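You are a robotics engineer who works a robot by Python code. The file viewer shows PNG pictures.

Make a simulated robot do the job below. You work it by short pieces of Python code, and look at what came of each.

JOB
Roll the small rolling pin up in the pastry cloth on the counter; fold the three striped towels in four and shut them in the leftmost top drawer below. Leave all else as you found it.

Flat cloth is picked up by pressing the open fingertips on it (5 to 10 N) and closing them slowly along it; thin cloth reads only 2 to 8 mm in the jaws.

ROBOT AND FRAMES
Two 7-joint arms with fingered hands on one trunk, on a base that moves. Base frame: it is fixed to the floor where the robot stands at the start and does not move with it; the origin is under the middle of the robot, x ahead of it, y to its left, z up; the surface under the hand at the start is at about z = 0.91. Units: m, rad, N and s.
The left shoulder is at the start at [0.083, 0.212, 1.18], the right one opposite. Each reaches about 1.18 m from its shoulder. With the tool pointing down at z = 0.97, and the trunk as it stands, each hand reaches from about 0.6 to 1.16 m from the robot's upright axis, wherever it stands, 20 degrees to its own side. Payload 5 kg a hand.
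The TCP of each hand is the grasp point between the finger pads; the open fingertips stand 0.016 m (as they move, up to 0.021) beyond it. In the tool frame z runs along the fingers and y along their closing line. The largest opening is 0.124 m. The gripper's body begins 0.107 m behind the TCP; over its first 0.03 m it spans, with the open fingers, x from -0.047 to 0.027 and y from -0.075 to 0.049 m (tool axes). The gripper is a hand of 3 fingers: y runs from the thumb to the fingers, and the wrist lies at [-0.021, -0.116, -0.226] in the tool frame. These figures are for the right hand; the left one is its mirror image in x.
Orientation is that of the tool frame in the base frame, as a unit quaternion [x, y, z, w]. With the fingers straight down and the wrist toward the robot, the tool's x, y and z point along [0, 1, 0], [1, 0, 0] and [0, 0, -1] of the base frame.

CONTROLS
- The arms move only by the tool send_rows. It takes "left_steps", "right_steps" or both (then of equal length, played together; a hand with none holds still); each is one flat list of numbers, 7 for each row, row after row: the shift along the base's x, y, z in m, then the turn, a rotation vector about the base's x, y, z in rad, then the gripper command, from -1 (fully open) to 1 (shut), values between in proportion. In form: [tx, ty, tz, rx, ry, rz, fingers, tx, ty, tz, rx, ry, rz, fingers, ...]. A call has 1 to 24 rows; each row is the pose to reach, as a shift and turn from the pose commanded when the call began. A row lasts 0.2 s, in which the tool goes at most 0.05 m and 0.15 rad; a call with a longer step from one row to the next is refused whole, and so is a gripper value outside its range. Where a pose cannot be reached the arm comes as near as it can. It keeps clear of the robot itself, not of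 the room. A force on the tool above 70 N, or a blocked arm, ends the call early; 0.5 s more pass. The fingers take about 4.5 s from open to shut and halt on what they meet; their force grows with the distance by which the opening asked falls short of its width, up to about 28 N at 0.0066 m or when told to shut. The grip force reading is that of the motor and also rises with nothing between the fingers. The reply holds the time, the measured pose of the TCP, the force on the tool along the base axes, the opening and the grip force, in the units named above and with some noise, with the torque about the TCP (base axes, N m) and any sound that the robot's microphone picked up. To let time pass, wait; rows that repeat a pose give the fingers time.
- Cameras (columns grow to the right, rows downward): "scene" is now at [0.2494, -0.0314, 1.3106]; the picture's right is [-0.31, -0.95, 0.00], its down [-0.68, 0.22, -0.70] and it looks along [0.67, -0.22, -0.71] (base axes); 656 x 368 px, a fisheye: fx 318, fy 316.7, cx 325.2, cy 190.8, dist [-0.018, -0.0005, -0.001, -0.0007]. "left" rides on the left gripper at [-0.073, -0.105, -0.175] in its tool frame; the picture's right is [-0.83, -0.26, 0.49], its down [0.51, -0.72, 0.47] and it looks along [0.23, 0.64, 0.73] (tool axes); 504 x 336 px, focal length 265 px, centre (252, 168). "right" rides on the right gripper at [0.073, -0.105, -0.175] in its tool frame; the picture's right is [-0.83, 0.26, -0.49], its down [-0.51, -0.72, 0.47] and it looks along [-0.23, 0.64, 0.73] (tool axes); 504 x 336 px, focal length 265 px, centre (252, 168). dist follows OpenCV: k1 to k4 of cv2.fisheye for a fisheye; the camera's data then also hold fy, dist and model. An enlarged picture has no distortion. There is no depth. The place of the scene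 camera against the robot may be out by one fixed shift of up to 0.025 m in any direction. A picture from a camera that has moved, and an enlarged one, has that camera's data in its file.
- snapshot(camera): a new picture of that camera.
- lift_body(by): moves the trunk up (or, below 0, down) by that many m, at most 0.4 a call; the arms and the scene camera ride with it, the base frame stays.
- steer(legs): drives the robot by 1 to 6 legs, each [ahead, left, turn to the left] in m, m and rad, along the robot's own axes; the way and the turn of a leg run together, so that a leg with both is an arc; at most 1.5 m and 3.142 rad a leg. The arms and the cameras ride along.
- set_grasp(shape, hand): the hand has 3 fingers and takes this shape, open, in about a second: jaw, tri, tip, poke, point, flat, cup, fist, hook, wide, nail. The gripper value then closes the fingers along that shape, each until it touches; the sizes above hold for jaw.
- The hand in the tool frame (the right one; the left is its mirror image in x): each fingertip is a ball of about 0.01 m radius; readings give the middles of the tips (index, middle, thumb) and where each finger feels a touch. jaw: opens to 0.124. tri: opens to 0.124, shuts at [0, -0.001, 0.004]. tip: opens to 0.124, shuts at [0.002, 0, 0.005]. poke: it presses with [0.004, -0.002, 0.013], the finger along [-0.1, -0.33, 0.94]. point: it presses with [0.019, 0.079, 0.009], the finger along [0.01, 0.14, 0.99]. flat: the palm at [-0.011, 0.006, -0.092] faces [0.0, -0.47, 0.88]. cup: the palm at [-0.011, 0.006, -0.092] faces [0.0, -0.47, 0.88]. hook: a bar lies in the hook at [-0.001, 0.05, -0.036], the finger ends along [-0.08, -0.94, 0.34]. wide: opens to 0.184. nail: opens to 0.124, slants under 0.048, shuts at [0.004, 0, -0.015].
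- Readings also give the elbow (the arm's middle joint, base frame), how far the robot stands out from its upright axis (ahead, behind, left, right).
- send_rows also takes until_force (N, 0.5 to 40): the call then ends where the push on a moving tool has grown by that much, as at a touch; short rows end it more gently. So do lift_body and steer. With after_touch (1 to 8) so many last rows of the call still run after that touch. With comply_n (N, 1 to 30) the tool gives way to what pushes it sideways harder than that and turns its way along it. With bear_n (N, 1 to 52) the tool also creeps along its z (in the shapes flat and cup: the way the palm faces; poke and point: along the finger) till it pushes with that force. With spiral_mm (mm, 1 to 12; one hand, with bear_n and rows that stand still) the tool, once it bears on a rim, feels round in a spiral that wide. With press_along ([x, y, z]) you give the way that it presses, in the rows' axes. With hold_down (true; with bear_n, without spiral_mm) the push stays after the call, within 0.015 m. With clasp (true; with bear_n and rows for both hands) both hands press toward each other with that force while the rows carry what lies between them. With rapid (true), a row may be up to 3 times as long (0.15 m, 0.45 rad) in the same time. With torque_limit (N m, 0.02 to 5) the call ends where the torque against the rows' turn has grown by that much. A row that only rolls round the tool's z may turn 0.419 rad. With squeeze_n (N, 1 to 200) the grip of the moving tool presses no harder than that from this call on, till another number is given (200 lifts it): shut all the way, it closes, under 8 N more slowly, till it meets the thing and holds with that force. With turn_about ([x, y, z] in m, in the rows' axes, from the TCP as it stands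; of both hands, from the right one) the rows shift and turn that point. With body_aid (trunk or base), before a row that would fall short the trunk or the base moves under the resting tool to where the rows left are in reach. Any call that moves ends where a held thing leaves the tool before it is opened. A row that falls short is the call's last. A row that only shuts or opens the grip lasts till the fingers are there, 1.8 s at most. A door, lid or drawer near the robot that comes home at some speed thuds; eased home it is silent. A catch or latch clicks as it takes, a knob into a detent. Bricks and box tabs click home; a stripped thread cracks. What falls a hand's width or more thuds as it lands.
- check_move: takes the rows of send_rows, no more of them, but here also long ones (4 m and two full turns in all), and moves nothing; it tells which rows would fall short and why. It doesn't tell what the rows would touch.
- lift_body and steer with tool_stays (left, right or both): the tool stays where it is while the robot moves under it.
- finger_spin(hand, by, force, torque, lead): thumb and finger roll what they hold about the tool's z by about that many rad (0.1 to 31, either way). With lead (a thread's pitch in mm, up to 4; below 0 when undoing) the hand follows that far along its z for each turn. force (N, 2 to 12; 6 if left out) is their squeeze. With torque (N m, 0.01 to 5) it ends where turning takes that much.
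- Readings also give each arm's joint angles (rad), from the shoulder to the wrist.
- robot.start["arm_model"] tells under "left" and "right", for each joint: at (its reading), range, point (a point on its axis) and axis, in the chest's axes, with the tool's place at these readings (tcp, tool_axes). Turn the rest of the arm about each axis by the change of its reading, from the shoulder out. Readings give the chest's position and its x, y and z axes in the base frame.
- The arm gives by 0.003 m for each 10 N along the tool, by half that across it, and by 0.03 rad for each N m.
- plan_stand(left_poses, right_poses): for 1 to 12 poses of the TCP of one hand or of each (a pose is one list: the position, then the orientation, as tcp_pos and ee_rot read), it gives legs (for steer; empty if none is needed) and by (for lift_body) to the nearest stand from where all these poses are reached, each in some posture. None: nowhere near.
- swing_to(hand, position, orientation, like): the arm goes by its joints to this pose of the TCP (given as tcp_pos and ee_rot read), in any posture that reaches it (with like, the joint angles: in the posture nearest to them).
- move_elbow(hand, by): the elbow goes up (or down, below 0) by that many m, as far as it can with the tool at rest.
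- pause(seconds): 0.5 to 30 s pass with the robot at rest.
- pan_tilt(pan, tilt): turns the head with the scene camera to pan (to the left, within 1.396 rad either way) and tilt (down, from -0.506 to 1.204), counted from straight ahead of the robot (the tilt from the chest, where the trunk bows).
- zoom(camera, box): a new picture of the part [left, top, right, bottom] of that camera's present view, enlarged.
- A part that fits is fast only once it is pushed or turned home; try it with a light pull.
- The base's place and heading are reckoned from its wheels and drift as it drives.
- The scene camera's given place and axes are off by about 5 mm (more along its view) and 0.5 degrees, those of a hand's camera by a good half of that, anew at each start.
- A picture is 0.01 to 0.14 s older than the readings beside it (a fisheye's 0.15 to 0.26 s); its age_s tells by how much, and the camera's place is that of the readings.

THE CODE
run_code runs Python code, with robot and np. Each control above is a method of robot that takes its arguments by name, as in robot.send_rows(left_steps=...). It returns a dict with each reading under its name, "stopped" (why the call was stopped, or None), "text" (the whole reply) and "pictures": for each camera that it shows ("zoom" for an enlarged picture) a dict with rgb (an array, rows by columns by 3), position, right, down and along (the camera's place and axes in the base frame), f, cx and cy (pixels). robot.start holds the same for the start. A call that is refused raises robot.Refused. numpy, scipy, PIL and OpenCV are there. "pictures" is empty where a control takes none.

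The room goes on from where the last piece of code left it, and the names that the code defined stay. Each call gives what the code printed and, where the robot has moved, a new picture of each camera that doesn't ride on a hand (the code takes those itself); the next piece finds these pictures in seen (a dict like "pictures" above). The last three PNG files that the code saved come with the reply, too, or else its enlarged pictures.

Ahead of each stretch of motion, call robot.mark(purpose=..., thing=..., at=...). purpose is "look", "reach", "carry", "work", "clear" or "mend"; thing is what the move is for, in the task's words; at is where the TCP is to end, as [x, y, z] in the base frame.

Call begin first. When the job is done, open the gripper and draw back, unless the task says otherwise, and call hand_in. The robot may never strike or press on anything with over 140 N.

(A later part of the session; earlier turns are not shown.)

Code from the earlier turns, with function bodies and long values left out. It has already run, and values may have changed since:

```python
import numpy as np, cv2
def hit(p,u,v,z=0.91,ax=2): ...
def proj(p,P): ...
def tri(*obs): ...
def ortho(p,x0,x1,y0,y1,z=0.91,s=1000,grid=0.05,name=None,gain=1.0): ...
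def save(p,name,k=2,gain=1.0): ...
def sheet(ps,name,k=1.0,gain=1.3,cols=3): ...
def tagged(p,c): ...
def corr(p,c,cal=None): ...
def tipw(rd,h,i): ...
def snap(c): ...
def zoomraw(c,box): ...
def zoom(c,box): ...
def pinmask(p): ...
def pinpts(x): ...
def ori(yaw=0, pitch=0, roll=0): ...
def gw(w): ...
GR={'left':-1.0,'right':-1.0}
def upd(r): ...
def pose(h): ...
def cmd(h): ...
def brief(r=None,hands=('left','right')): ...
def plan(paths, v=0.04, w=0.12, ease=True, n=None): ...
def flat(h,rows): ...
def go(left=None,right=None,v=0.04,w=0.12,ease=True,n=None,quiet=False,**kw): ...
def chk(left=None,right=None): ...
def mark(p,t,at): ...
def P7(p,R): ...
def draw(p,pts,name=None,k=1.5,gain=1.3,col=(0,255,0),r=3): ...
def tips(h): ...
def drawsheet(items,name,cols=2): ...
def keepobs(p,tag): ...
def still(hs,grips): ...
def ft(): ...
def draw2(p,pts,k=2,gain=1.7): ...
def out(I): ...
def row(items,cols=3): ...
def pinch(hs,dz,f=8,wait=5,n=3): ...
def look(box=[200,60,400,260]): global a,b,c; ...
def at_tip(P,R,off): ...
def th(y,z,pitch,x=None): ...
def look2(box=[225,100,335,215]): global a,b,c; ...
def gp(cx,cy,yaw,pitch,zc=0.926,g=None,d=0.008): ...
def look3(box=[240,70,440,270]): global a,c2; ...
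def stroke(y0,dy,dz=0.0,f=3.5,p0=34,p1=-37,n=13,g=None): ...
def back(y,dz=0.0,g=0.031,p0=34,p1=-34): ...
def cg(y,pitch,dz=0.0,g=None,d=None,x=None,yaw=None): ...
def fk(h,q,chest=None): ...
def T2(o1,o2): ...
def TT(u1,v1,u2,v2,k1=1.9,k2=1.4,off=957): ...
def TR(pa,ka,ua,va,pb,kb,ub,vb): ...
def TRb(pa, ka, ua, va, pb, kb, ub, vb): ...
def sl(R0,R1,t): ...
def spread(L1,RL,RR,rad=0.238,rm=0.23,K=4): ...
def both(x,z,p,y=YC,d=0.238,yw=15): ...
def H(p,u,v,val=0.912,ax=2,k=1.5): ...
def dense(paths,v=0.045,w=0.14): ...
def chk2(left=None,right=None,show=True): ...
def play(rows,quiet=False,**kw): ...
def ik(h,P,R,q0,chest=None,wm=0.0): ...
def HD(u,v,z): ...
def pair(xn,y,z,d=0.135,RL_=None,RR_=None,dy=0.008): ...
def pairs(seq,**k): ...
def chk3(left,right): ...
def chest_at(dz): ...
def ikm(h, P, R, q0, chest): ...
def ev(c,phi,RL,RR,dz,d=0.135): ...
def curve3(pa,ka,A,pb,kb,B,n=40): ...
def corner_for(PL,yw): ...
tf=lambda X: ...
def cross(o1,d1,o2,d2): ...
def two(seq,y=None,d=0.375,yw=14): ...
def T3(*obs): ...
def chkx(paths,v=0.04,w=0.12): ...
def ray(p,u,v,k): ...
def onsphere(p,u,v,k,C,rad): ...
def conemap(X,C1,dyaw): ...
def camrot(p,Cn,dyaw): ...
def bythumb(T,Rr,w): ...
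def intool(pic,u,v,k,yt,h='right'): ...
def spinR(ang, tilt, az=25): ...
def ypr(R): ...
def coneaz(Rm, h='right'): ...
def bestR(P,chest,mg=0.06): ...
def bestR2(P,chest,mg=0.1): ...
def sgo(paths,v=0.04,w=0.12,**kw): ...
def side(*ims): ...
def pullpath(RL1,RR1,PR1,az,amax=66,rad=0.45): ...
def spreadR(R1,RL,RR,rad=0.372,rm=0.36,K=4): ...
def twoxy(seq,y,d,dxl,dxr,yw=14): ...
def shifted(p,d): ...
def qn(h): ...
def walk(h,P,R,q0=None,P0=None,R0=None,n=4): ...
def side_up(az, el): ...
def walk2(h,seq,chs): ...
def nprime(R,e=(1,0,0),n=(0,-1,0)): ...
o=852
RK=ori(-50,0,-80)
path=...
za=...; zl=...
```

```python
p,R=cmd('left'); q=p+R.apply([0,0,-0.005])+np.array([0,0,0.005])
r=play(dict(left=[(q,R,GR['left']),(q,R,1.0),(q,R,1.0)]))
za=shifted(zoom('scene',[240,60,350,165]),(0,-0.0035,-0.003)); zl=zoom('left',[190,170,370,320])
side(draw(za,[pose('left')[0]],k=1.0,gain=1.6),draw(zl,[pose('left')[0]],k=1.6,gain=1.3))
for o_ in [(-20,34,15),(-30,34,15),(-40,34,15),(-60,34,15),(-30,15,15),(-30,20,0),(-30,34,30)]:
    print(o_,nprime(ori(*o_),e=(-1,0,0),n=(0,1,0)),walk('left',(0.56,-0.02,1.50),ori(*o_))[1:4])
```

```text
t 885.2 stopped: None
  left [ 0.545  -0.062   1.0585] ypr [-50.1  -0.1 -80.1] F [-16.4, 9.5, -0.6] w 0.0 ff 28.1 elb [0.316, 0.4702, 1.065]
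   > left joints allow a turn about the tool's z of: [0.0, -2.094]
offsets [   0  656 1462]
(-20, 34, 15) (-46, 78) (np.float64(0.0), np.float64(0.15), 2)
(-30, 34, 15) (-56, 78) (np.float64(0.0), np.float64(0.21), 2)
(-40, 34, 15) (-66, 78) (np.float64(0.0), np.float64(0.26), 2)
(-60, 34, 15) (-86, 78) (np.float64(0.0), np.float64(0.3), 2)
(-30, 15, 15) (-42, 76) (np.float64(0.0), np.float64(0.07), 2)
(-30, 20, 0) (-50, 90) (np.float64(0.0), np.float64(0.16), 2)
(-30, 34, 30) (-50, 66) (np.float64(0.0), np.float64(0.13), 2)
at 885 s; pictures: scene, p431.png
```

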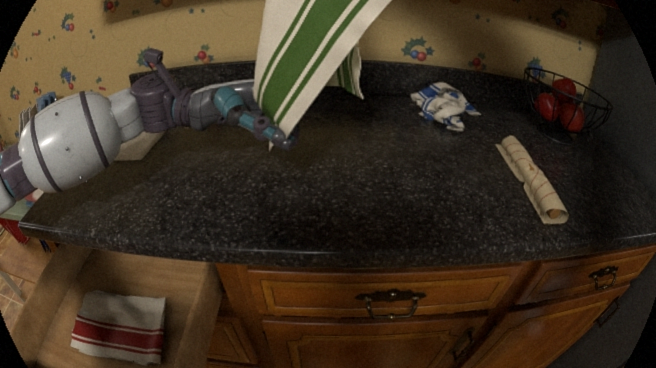

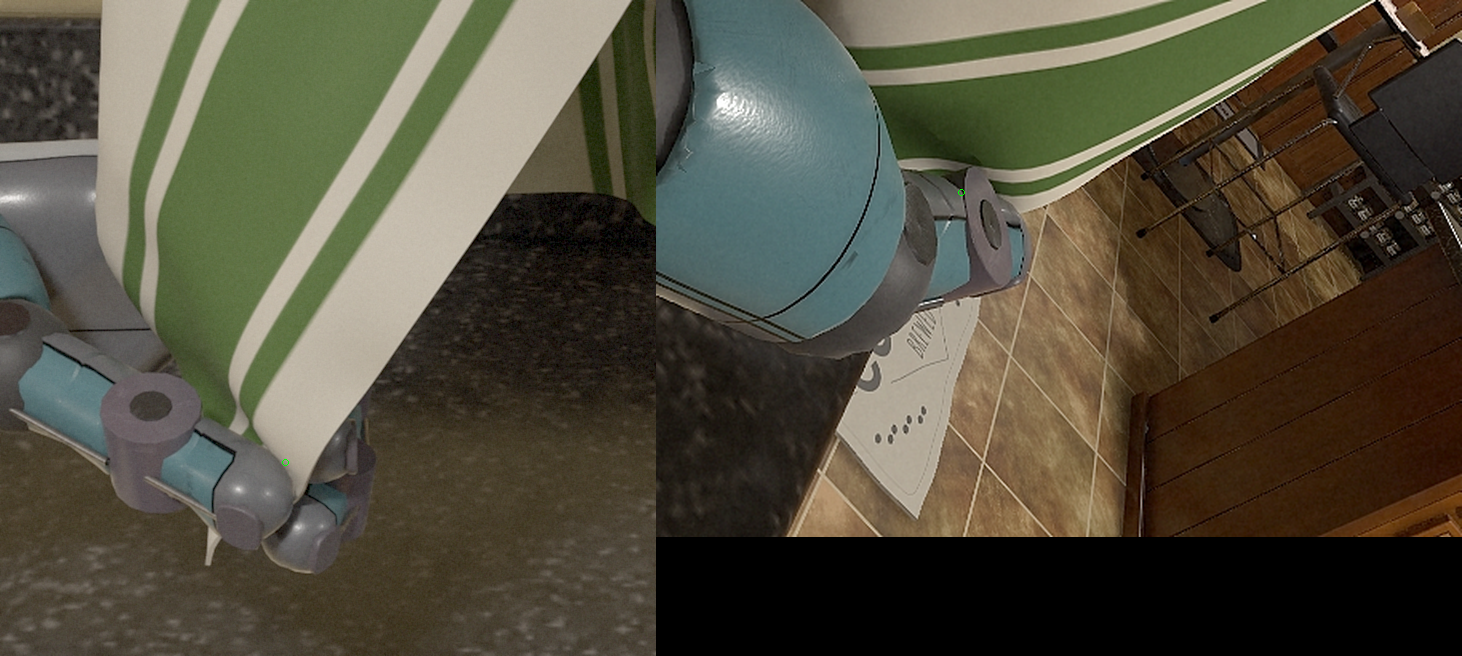

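```python
Lp=[((0.57,0.05,1.16),ori(-38,5,-52)),((0.61,0.10,1.32),ori(-28,12,-10)),((0.62,0.06,1.46),ori(-28,20,15)),((0.60,0.02,1.515),ori(-32,24,25))]
Rp=[((0.56,-0.22,1.47),ori(25,26,-5)),((0.53,-0.29,1.33),ori(12,14,25)),((0.49,-0.19,1.16),ori(0,4,62)),((0.545,-0.06,1.09),ori(0,-3,84))]
for a,b in zip(Lp,Rp): print(round(np.linalg.norm(np.array(a[0])-b[0]),3))
path=dict(left=[(p,R,None) for p,R in Lp],right=[(p,R,None) for p,R in Rp])
rows=plan(path,0.03,0.12); print(max(np.linalg.norm(np.array(a[0])-b[0]) for a,b in zip(rows['left'],rows['right'])), len(rows['left']))
ok=chkx(path,v=0.03)
```

```text
0.411
0.398
0.412
0.436
0.44973486361418424 28
28 OK
at 889 s; pictures: scene
```

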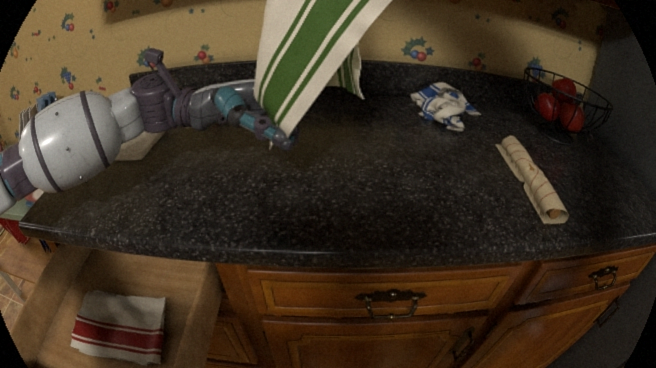

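```python
mark('work','green towel: hand over to the left',(0.60,0.02,1.515))
r=sgo(path,v=0.03)
zs2=zoom('scene',[130,0,390,170])
side(draw(zs2,[],k=1.2,gain=1.6),draw(snap('left'),[],k=1.15),draw(snap('right'),[],k=1.15))
```

```text
t 896.9 stopped: None
  left [0.6012 0.0204 1.5148] ypr [-31.6  24.1  24.9] F [-0.1, 0.5, -0.2] w 0.0 ff 27.9 elb [0.2359, 0.39, 1.4179]
  right [ 0.5466 -0.0606  1.0891] ypr [ 0.  -3.3 83.7] F [-0.3, 0.7, 0.2] w 0.0 ff 28.2 elb [0.2821, -0.7039, 1.11]
   > left joints allow a turn about the tool's z of: [1.047, -0.698]
   > right joints allow a turn about the tool's z of: [2.618, -0.349]
offsets [   0  787 1366 1945]
at 897 s; pictures: scene, p432.png
```

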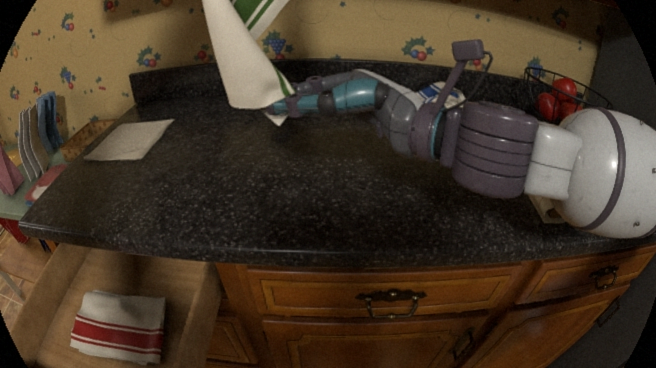

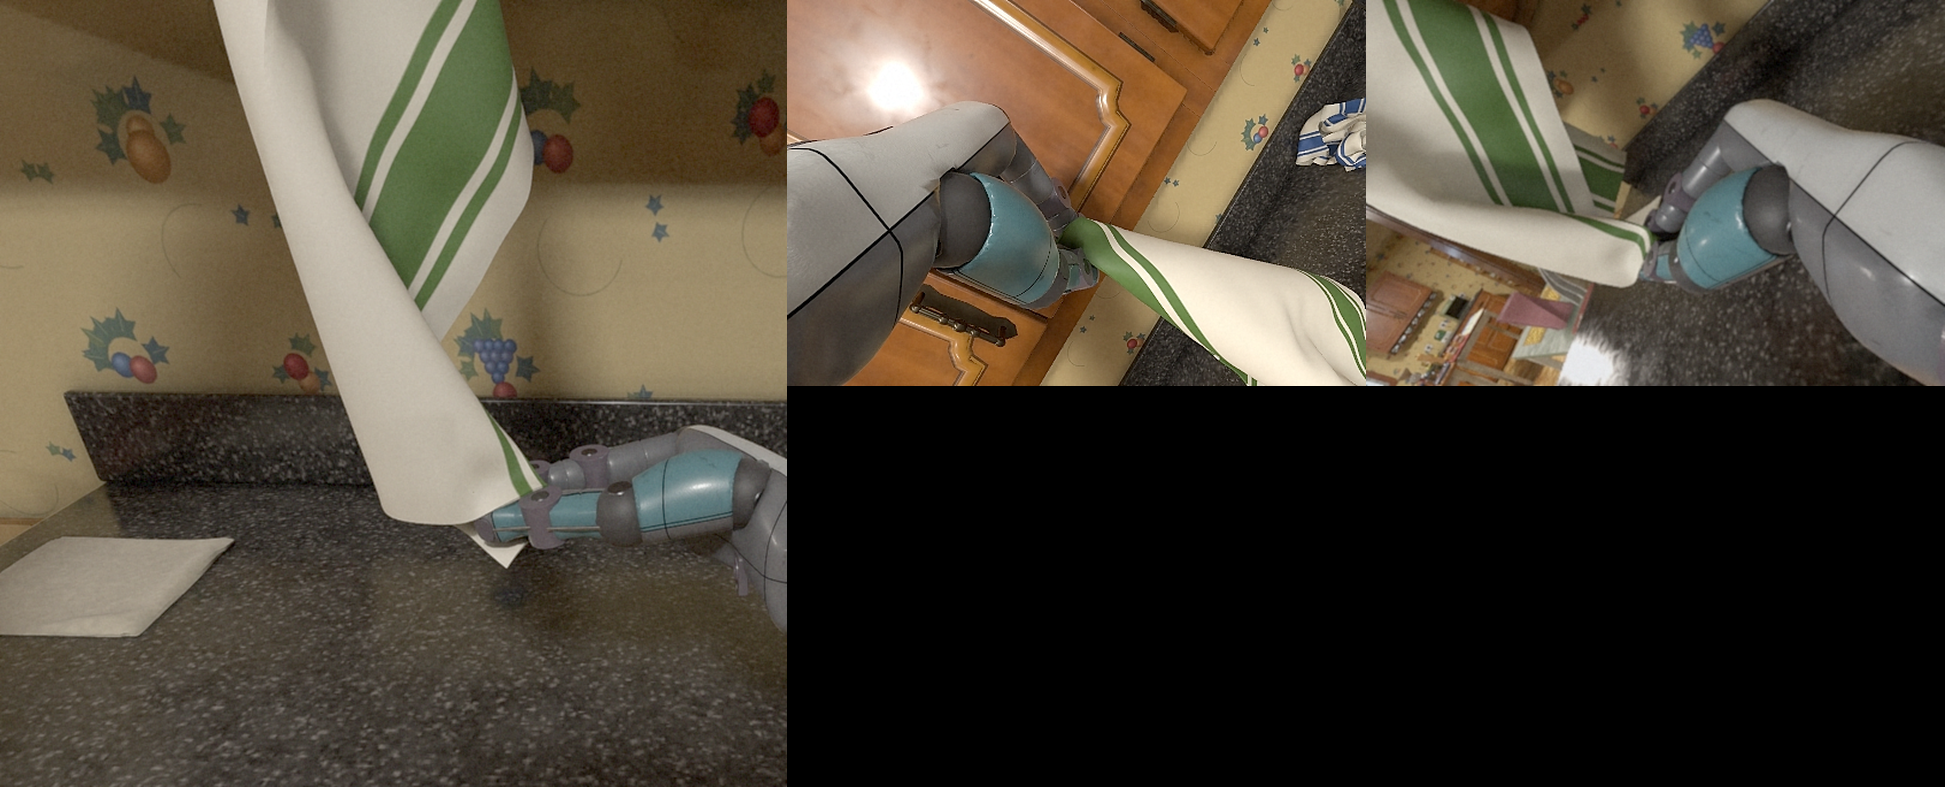

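```python
p,R=cmd('right'); mark('clear','green towel',(0.58,-0.17,1.10))
r=play(dict(right=[(p,R,gw(0.03))]*2),quiet=True)
path=dict(right=[(p+np.array([0.005,-0.05,-0.012]),R,None),((0.585,-0.165,1.10),R,None)],left=[((0.60,0.02,1.515),ori(-40,24,25),None),((0.59,-0.01,1.515),ori(-68,26,25),None)])
if chkx(path,v=0.025):
    r=go(**path,v=0.025,w=0.09)
    upd(robot.pause(seconds=3))
    zs2=zoom('scene',[160,0,390,190])
    side(draw(zs2,[],k=1.2,gain=1.6),draw(snap('left'),[],k=1.15),draw(snap('right'),[],k=1.15))
```

```text
8 OK
t 902.3 stopped: None
  left [ 0.5901 -0.0094  1.5153] ypr [-67.6  26.2  25. ] F [-0.4, 0.6, -0.1] w 0.0 ff 27.6 elb [0.2728, 0.4199, 1.3539]
  right [ 0.5852 -0.1657  1.1   ] ypr [-0.1 -3.3 83.8] F [-0.5, 0.9, 0.2] w 0.0304 ff 0.0 elb [0.2062, -0.747, 1.142]
   > left joints allow a turn about the tool's z of: [0.873, -1.745]
   > right joints allow a turn about the tool's z of: [0.698, -0.175]
offsets [   0  787 1366 1945]
at 906 s; pictures: scene, p433.png
```

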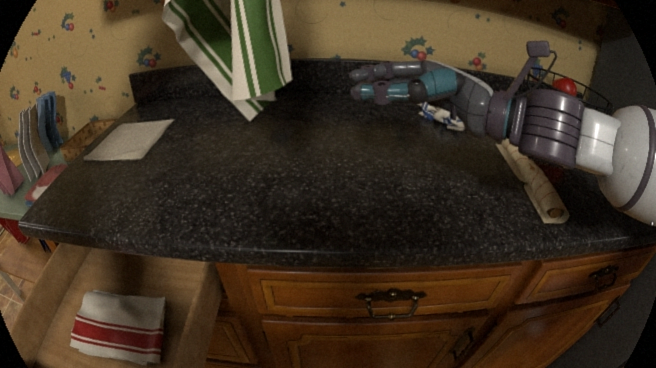

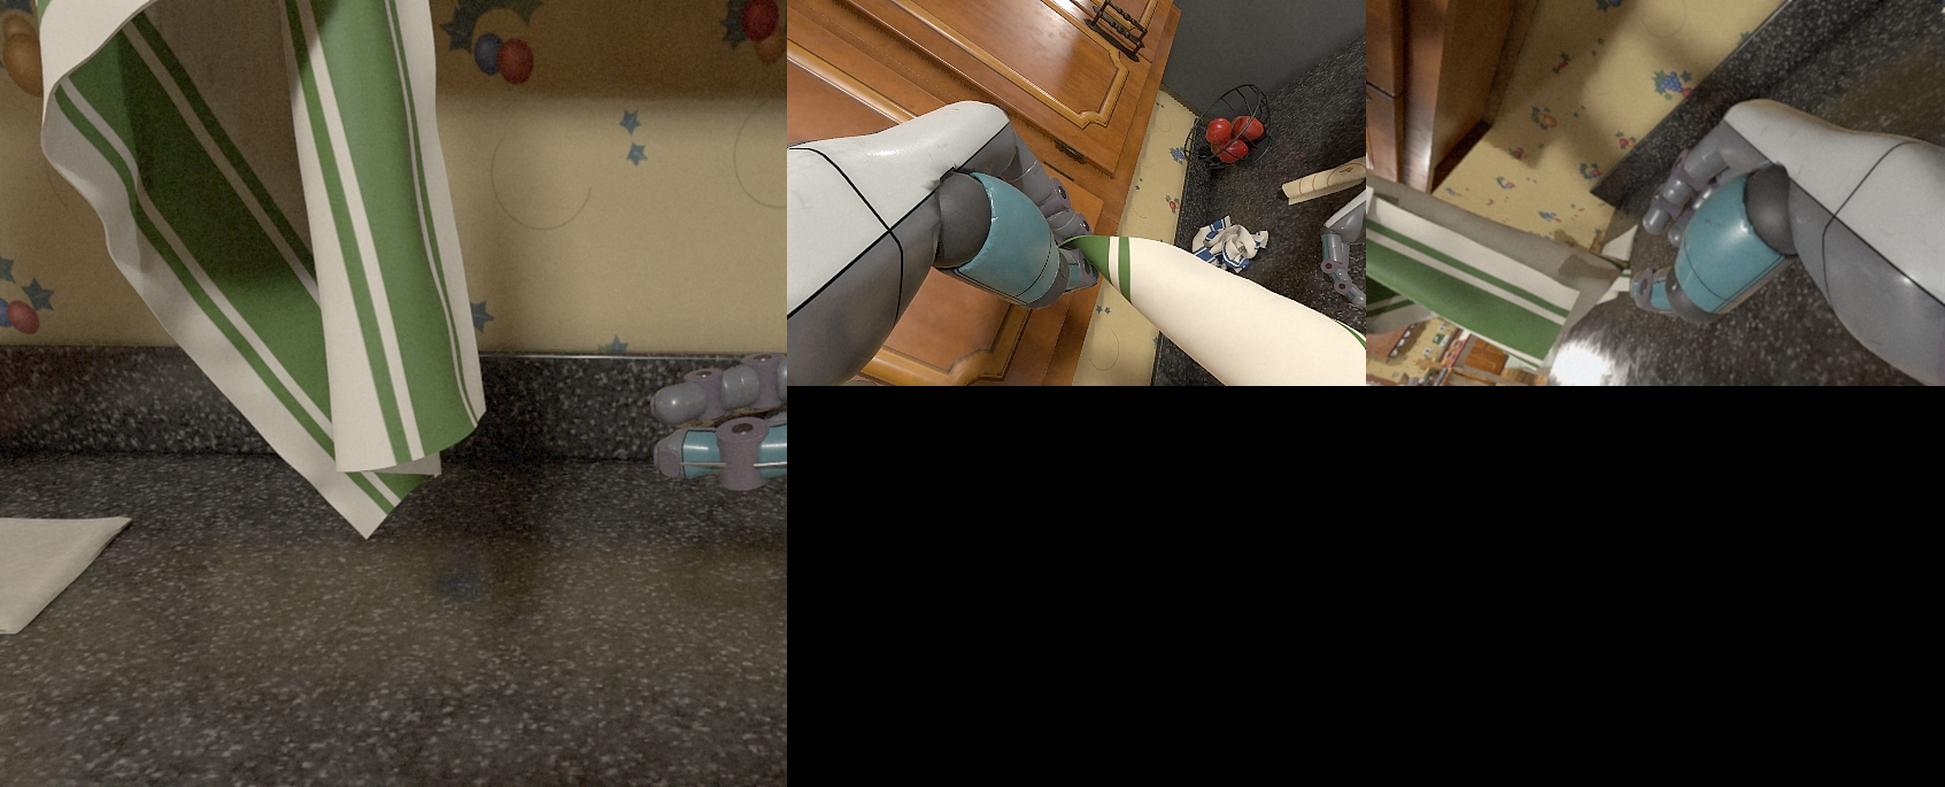

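```python
zs2=zoom('scene',[130,0,330,150]); zl=zoom('left',[200,160,504,336]); zr2=zoom('right',[0,130,260,336])
side(draw(zs2,[],k=1.0,gain=1.6),draw(zl,[],k=1.3,gain=1.0),draw(zr2,[],k=1.3,gain=1.6))
print(pose('left')[1].as_matrix().round(2))
```

```text
offsets [   0  656 1311 1966]
[[ 0.77  0.34  0.54]
 [ 0.52 -0.83 -0.21]
 [ 0.38  0.44 -0.81]]
at 909 s; pictures: p434.png
```

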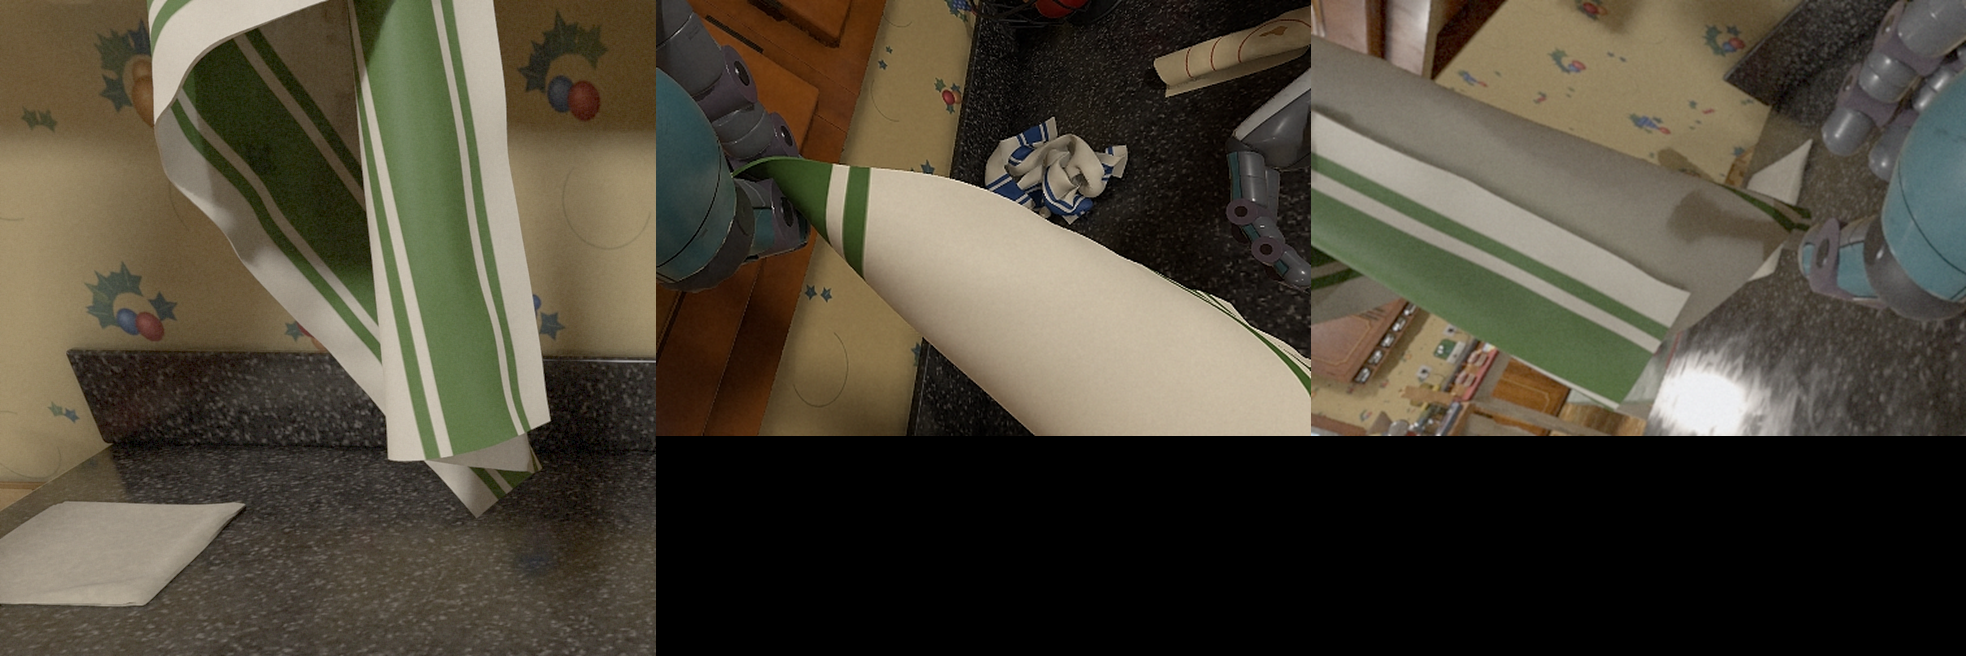

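```python
za=shifted(zoom('scene',[220,20,320,125]),(0,-0.0085,-0.007)); zr2=zoom('right',[90,200,250,330])
side(draw(za,[],k=1.3,gain=1.6),draw(zr2,[],k=2.1,gain=1.6))
```

```text
offsets [   0  852 1910]
at 909 s; pictures: p435.png
```

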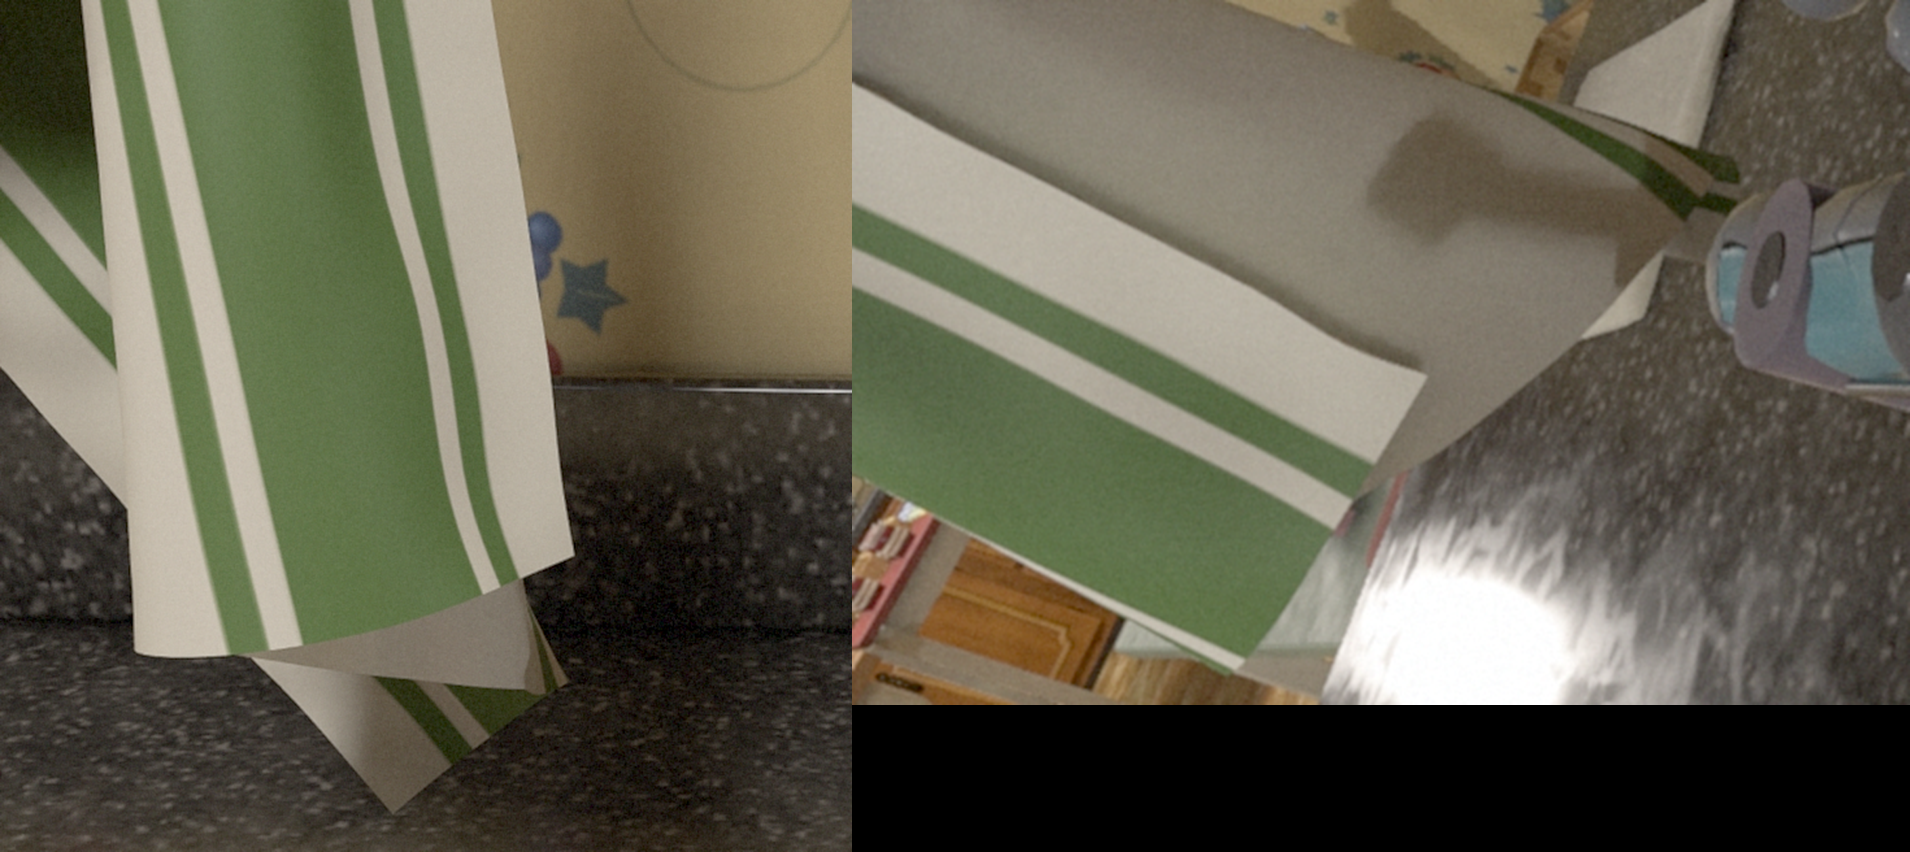

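```python
o=852
print('K4',TR(za,1.3,575,556,zr2,2.1,1426-o,377))
print(TR(za,1.3,518,579,zr2,2.1,1373-o,465),TR(za,1.3,500,587,zr2,2.1,1353-o,500),TR(za,1.3,481,594,zr2,2.1,1333-o,532),TR(za,1.3,302,645,zr2,2.1,1244-o,658))
print('edge');curve3(za,1.3,[(560,430),(535,260),(505,80)],zr2,2.1,[(1426-o,377),(1340-o,342),(1260-o,288),(1060-o,190),(852-o,82)])
print('hem behind');curve3(za,1.3,[(260,658),(340,671),(420,682),(500,690),(535,693)],zr2,2.1,[(1340-o,510),(1420-o,465),(1500-o,405),(1580-o,340),(1660-o,255),(1690-o,215)])
```

```text
K4 (array([ 0.5521, -0.0709,  1.1162]), array([0., 0.]))
(array([ 0.5378, -0.0625,  1.1168]), array([0.0001, 0.0001])) (array([ 0.5321, -0.0602,  1.1172]), array([0.0002, 0.0002])) (array([ 0.5269, -0.0577,  1.1177]), array([0.0003, 0.0003])) (array([ 0.508 , -0.0312,  1.116 ]), array([0.0001, 0.0001]))
edge
(560, 430) [ 0.5529 -0.0698  1.1369] [0.0004 0.0004]
(535, 260) [ 0.5564 -0.0671  1.1636] [0.0003 0.0003]
(505, 80) [ 0.5585 -0.0642  1.1894] [0.0005 0.0005]
hem behind
(260, 658) [ 0.5427 -0.0145  1.1005] [0.0002 0.0002]
(340, 671) [ 0.5485 -0.027   1.0963] [0.0001 0.0001]
(420, 682) [ 0.5629 -0.0386  1.0884] [0.0001 0.0001]
(500, 690) [ 0.5778 -0.0512  1.0812] [0.0001 0.0001]
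(535, 693) [ 0.5977 -0.0554  1.0727] [0. 0.]
at 909 s; pictures: none, as the robot has not moved
```

```python
RK=ori(38,-2,85); G=np.array([0.5405,-0.064,1.136]); dirf=np.array([-0.85,0.53,0])
path=dict(right=[((0.595,-0.135,1.125),ori(22,-2,85),gw(0.024)),(G-0.05*dirf,RK,gw(0.021))])
full=dict(right=path['right']+[(G,RK,None)])
if chkx(full,v=0.02):
    mark('reach','green towel corner',G)
    r=go(**path,v=0.02)
    za=shifted(zoom('scene',[220,10,330,115]),(0,-0.0085,-0.007)); zr2=zoom('right',[130,170,310,310])
    side(draw(za,[(0.5521,-0.0709,1.1162),pose('right')[0]],k=1.3,gain=1.6),draw(zr2,[(0.5521,-0.0709,1.1162),pose('right')[0]],k=2.1,gain=1.6))
```

```text
10 OK
t 910.9 stopped: None
  right [ 0.5837 -0.0901  1.1361] ypr [38.3 -2.1 84.5] F [0.0, 0.8, 0.1] w 0.0219 ff 0.1 elb [0.3249, -0.6329, 1.263]
   > right joints allow a turn about the tool's z of: [0.349, -1.571]
offsets [   0  852 1910]
at 911 s; pictures: scene, p436.png
```

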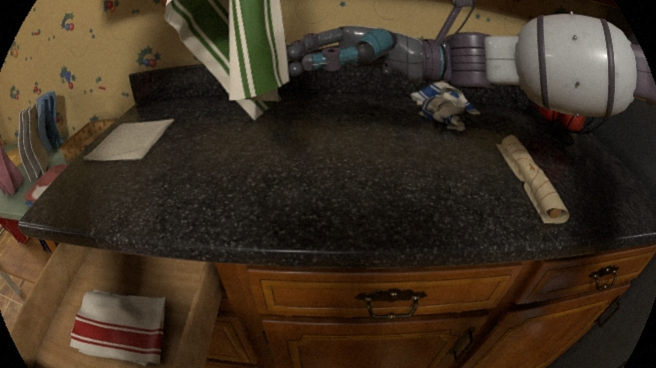

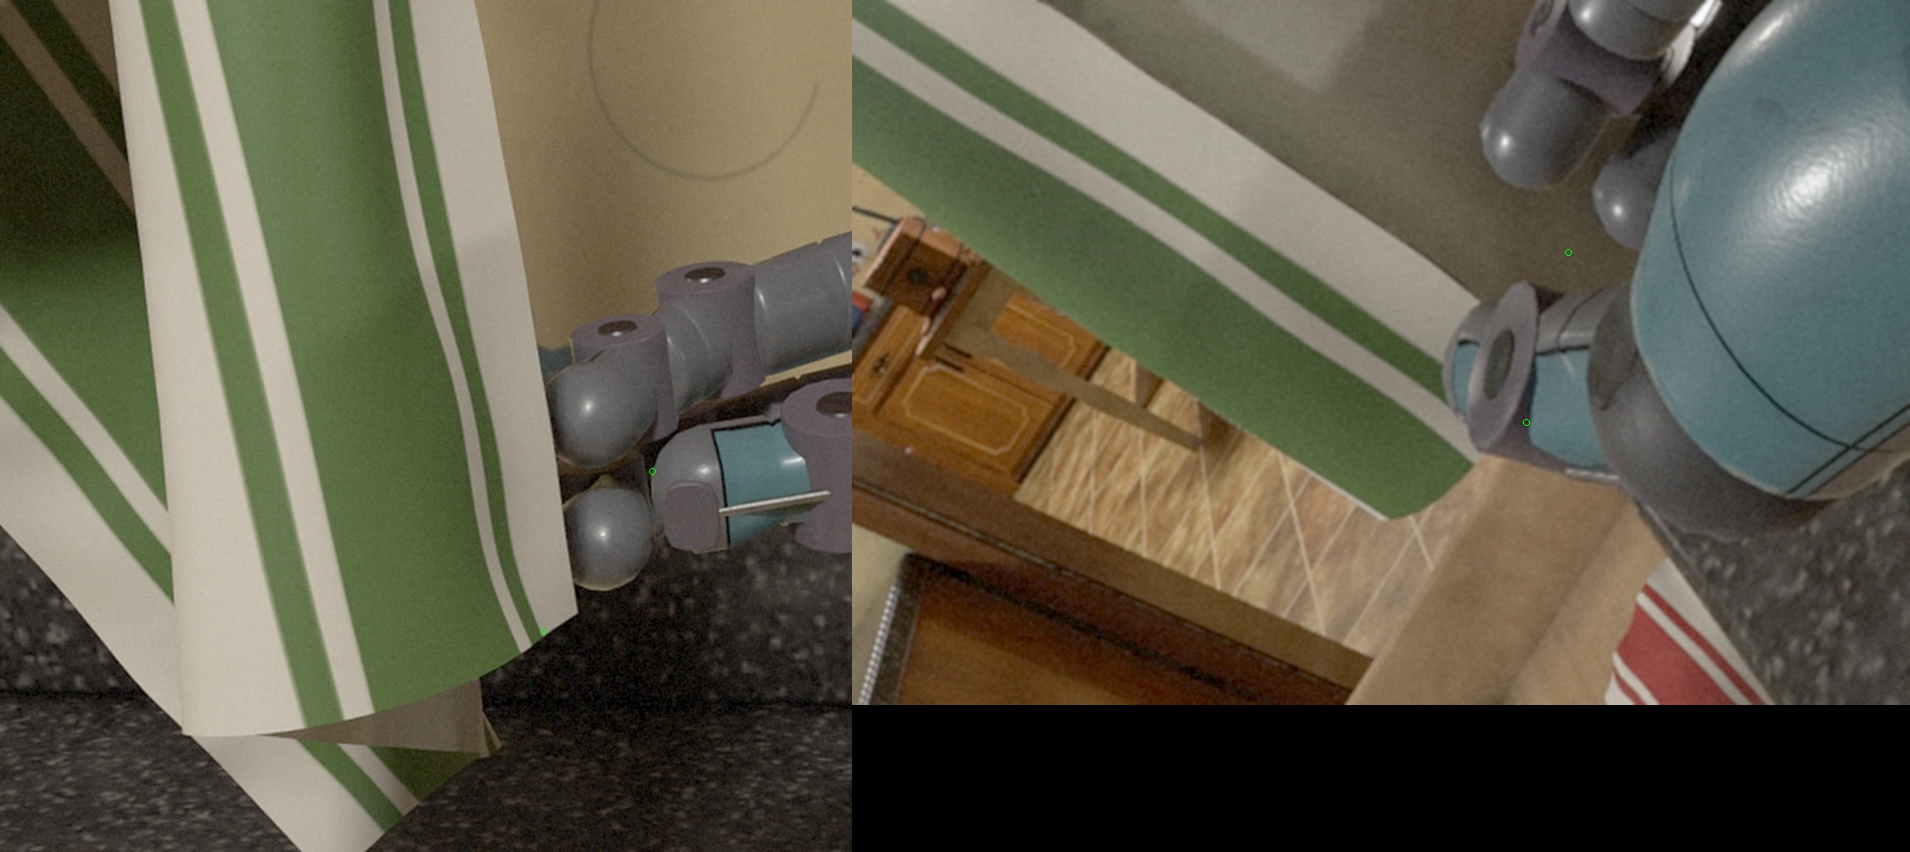

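```python
upd(robot.pause(seconds=5))
za=shifted(zoom('scene',[220,10,330,115]),(0,-0.0085,-0.007)); zr2=zoom('right',[130,170,310,310])
side(draw(za,[(0.5521,-0.0709,1.1162),pose('right')[0]],k=1.3,gain=1.6),draw(zr2,[(0.5521,-0.0709,1.1162),pose('right')[0]],k=2.1,gain=1.6))
```

```text
offsets [   0  852 1910]
at 918 s; pictures: scene, p437.png
```

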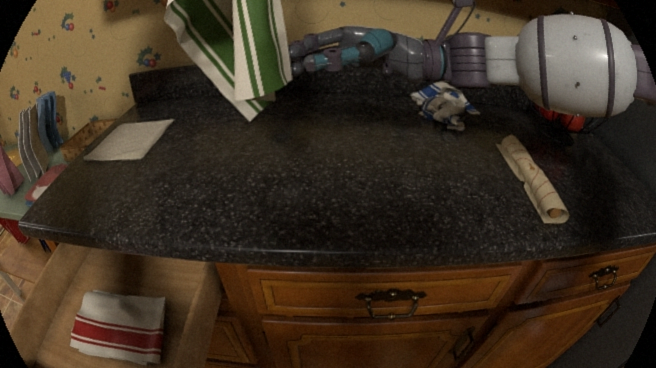

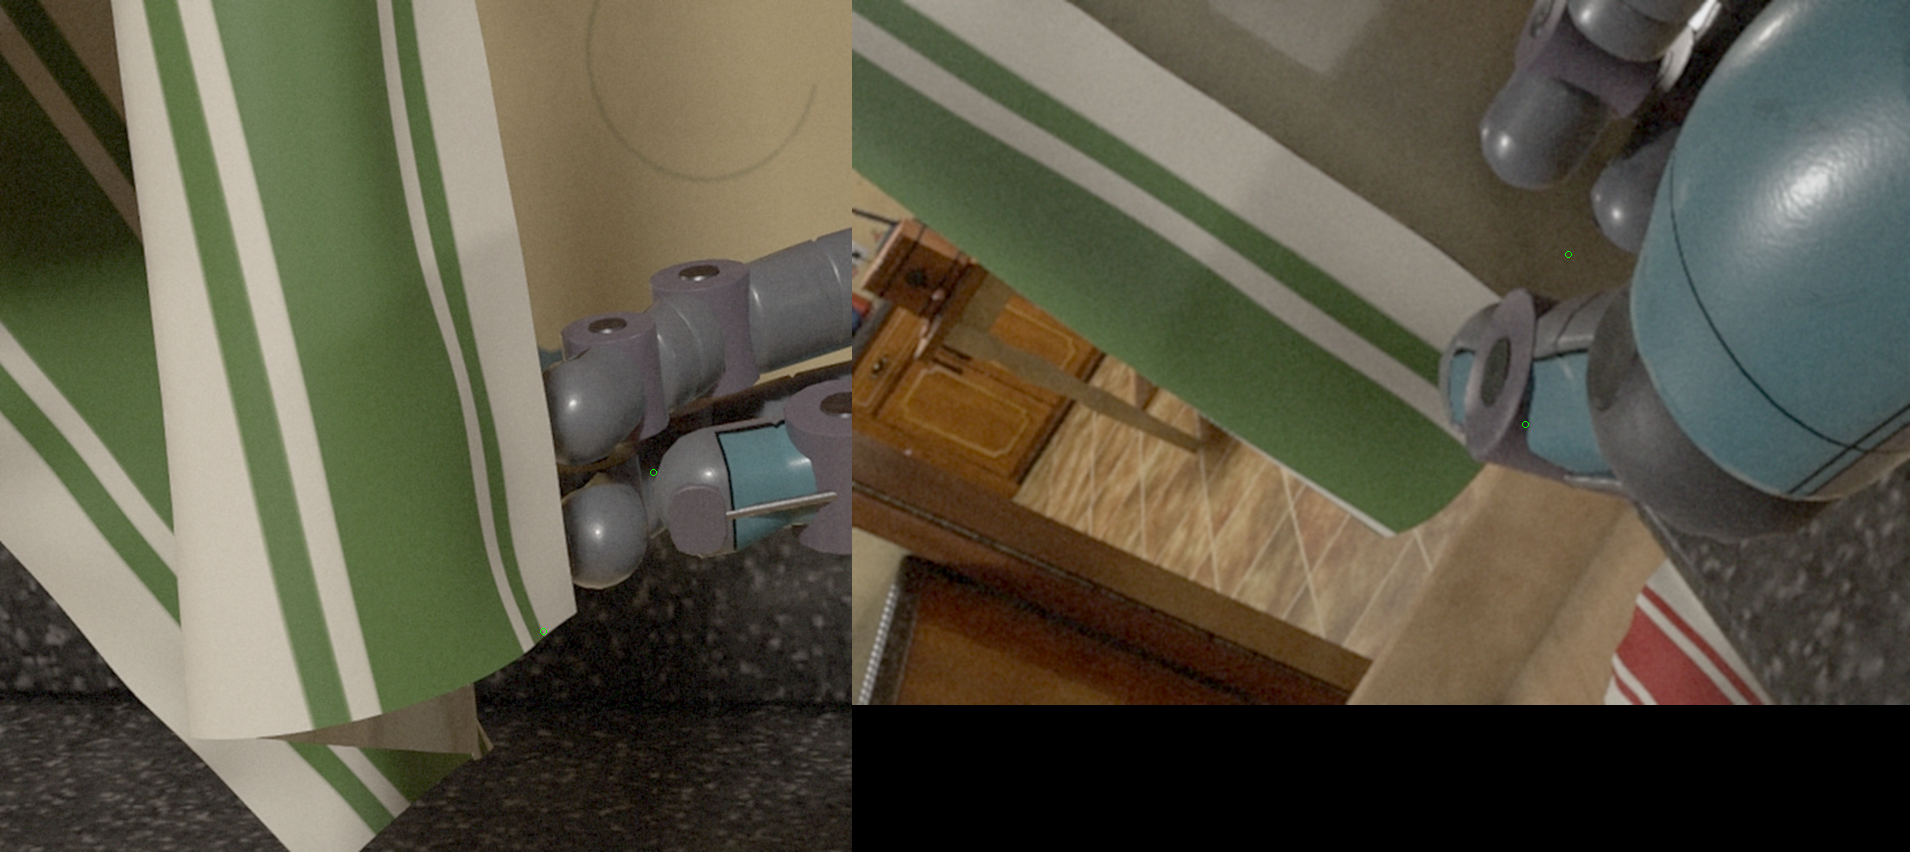

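```python
o=852
print('edge');curve3(za,1.3,[(552,450),(535,330),(505,160),(480,30)],zr2,2.1,[(1560-o,350),(1500-o,298),(1400-o,225),(1240-o,113),(1070-o,2)])
print('stripe');curve3(za,1.3,[(482,510),(450,360),(410,200)],zr2,2.1,[(1470-o,448),(1440-o,425),(1280-o,315),(1060-o,175),(852-o,48)])
print(TR(za,1.3,382,712,zr2,2.1,1395-o,532))
print(H(za,577,611,0.56,0,1.3), tips('right'))
```

```text
edge
(552, 450) [ 0.5705 -0.0728  1.1426] [0.0004 0.0004]
(535, 330) [ 0.5723 -0.0707  1.1629] [0.0003 0.0003]
(505, 160) [ 0.5743 -0.0673  1.1884] [0.0001 0.0001]
(480, 30) [ 0.575  -0.0645  1.2072] [0.0003 0.0003]
stripe
(482, 510) [ 0.5444 -0.0624  1.14  ] [0.0006 0.0006]
(450, 360) [ 0.5464 -0.059   1.1633] [0.0004 0.0004]
(410, 200) [ 0.5474 -0.0548  1.186 ] [0.0001 0.0001]
(array([ 0.5163, -0.0466,  1.1144]), array([0.0003, 0.0003]))
[ 0.56   -0.0766  1.1174] [array([ 0.596 , -0.0732,  1.1436]), array([ 0.5972, -0.0763,  1.1202]), array([ 0.5646, -0.1   ,  1.136 ])]
at 918 s; pictures: none, as the robot has not moved
```

```python
G=np.array([0.557,-0.068,1.135])
r=go(right=[((0.572,-0.076,1.135),RK,None),(G,RK,None)],v=0.01)
za=shifted(zoom('scene',[220,10,330,115]),(0,-0.0085,-0.007)); zr2=zoom('right',[130,170,310,310])
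side(draw(za,[pose('right')[0]],k=1.3,gain=1.6),draw(zr2,[pose('right')[0]],k=2.1,gain=1.6))
```

```text
t 919.8 stopped: None
  right [ 0.5579 -0.0686  1.1354] ypr [38.  -2.1 84.7] F [-0.4, 0.5, 0.1] w 0.0213 ff 0.0 elb [0.3231, -0.635, 1.2649]
   > right joints allow a turn about the tool's z of: [0.349, -1.745]
offsets [   0  852 1910]
at 920 s; pictures: scene, p438.png
```

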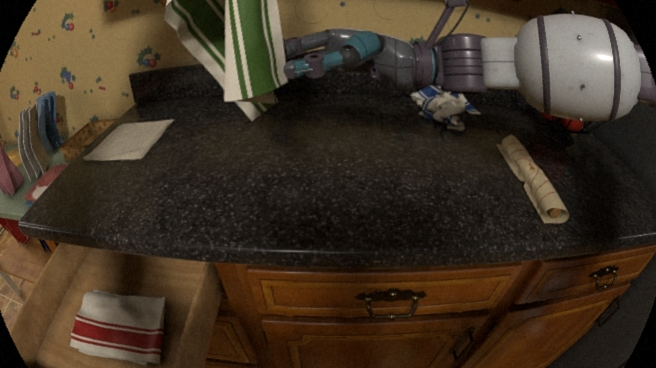

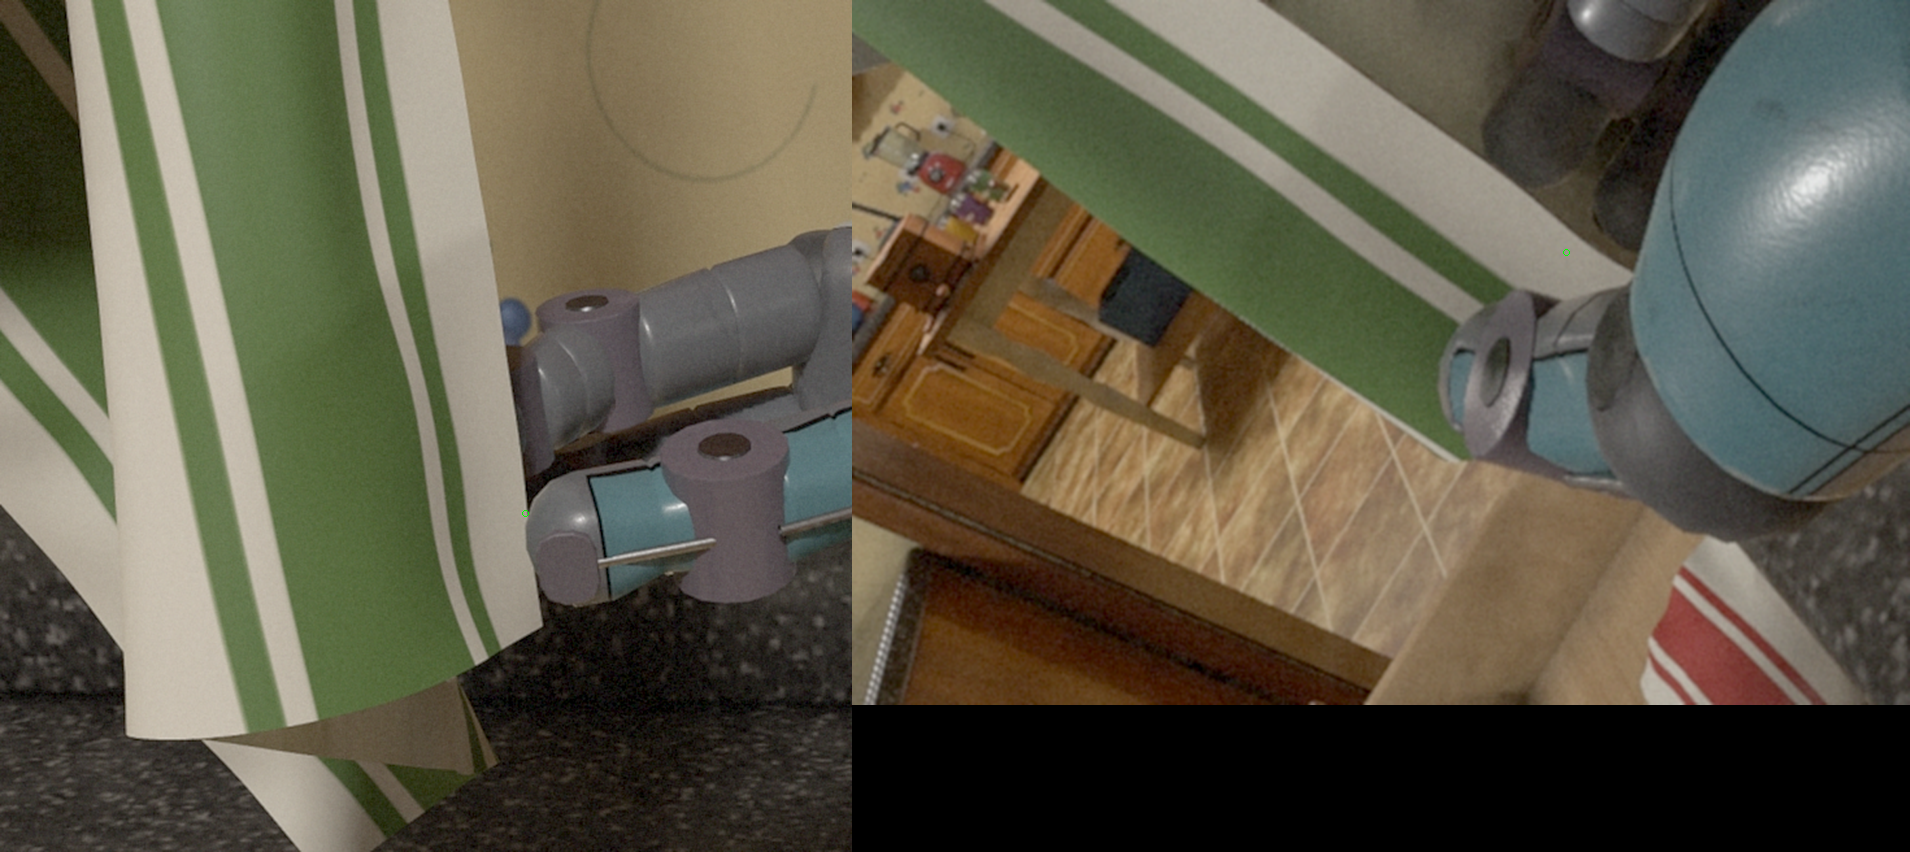

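```python
za=shifted(zoom('scene',[220,10,330,115]),(0,-0.0085,-0.007)); zr2=zoom('right',[130,170,310,310])
side(draw(za,[pose('right')[0]],k=1.3,gain=1.6),draw(zr2,[pose('right')[0]]+tips('right'),k=2.1,gain=2.0))
```

```text
offsets [   0  852 1910]
at 921 s; pictures: p439.png
```

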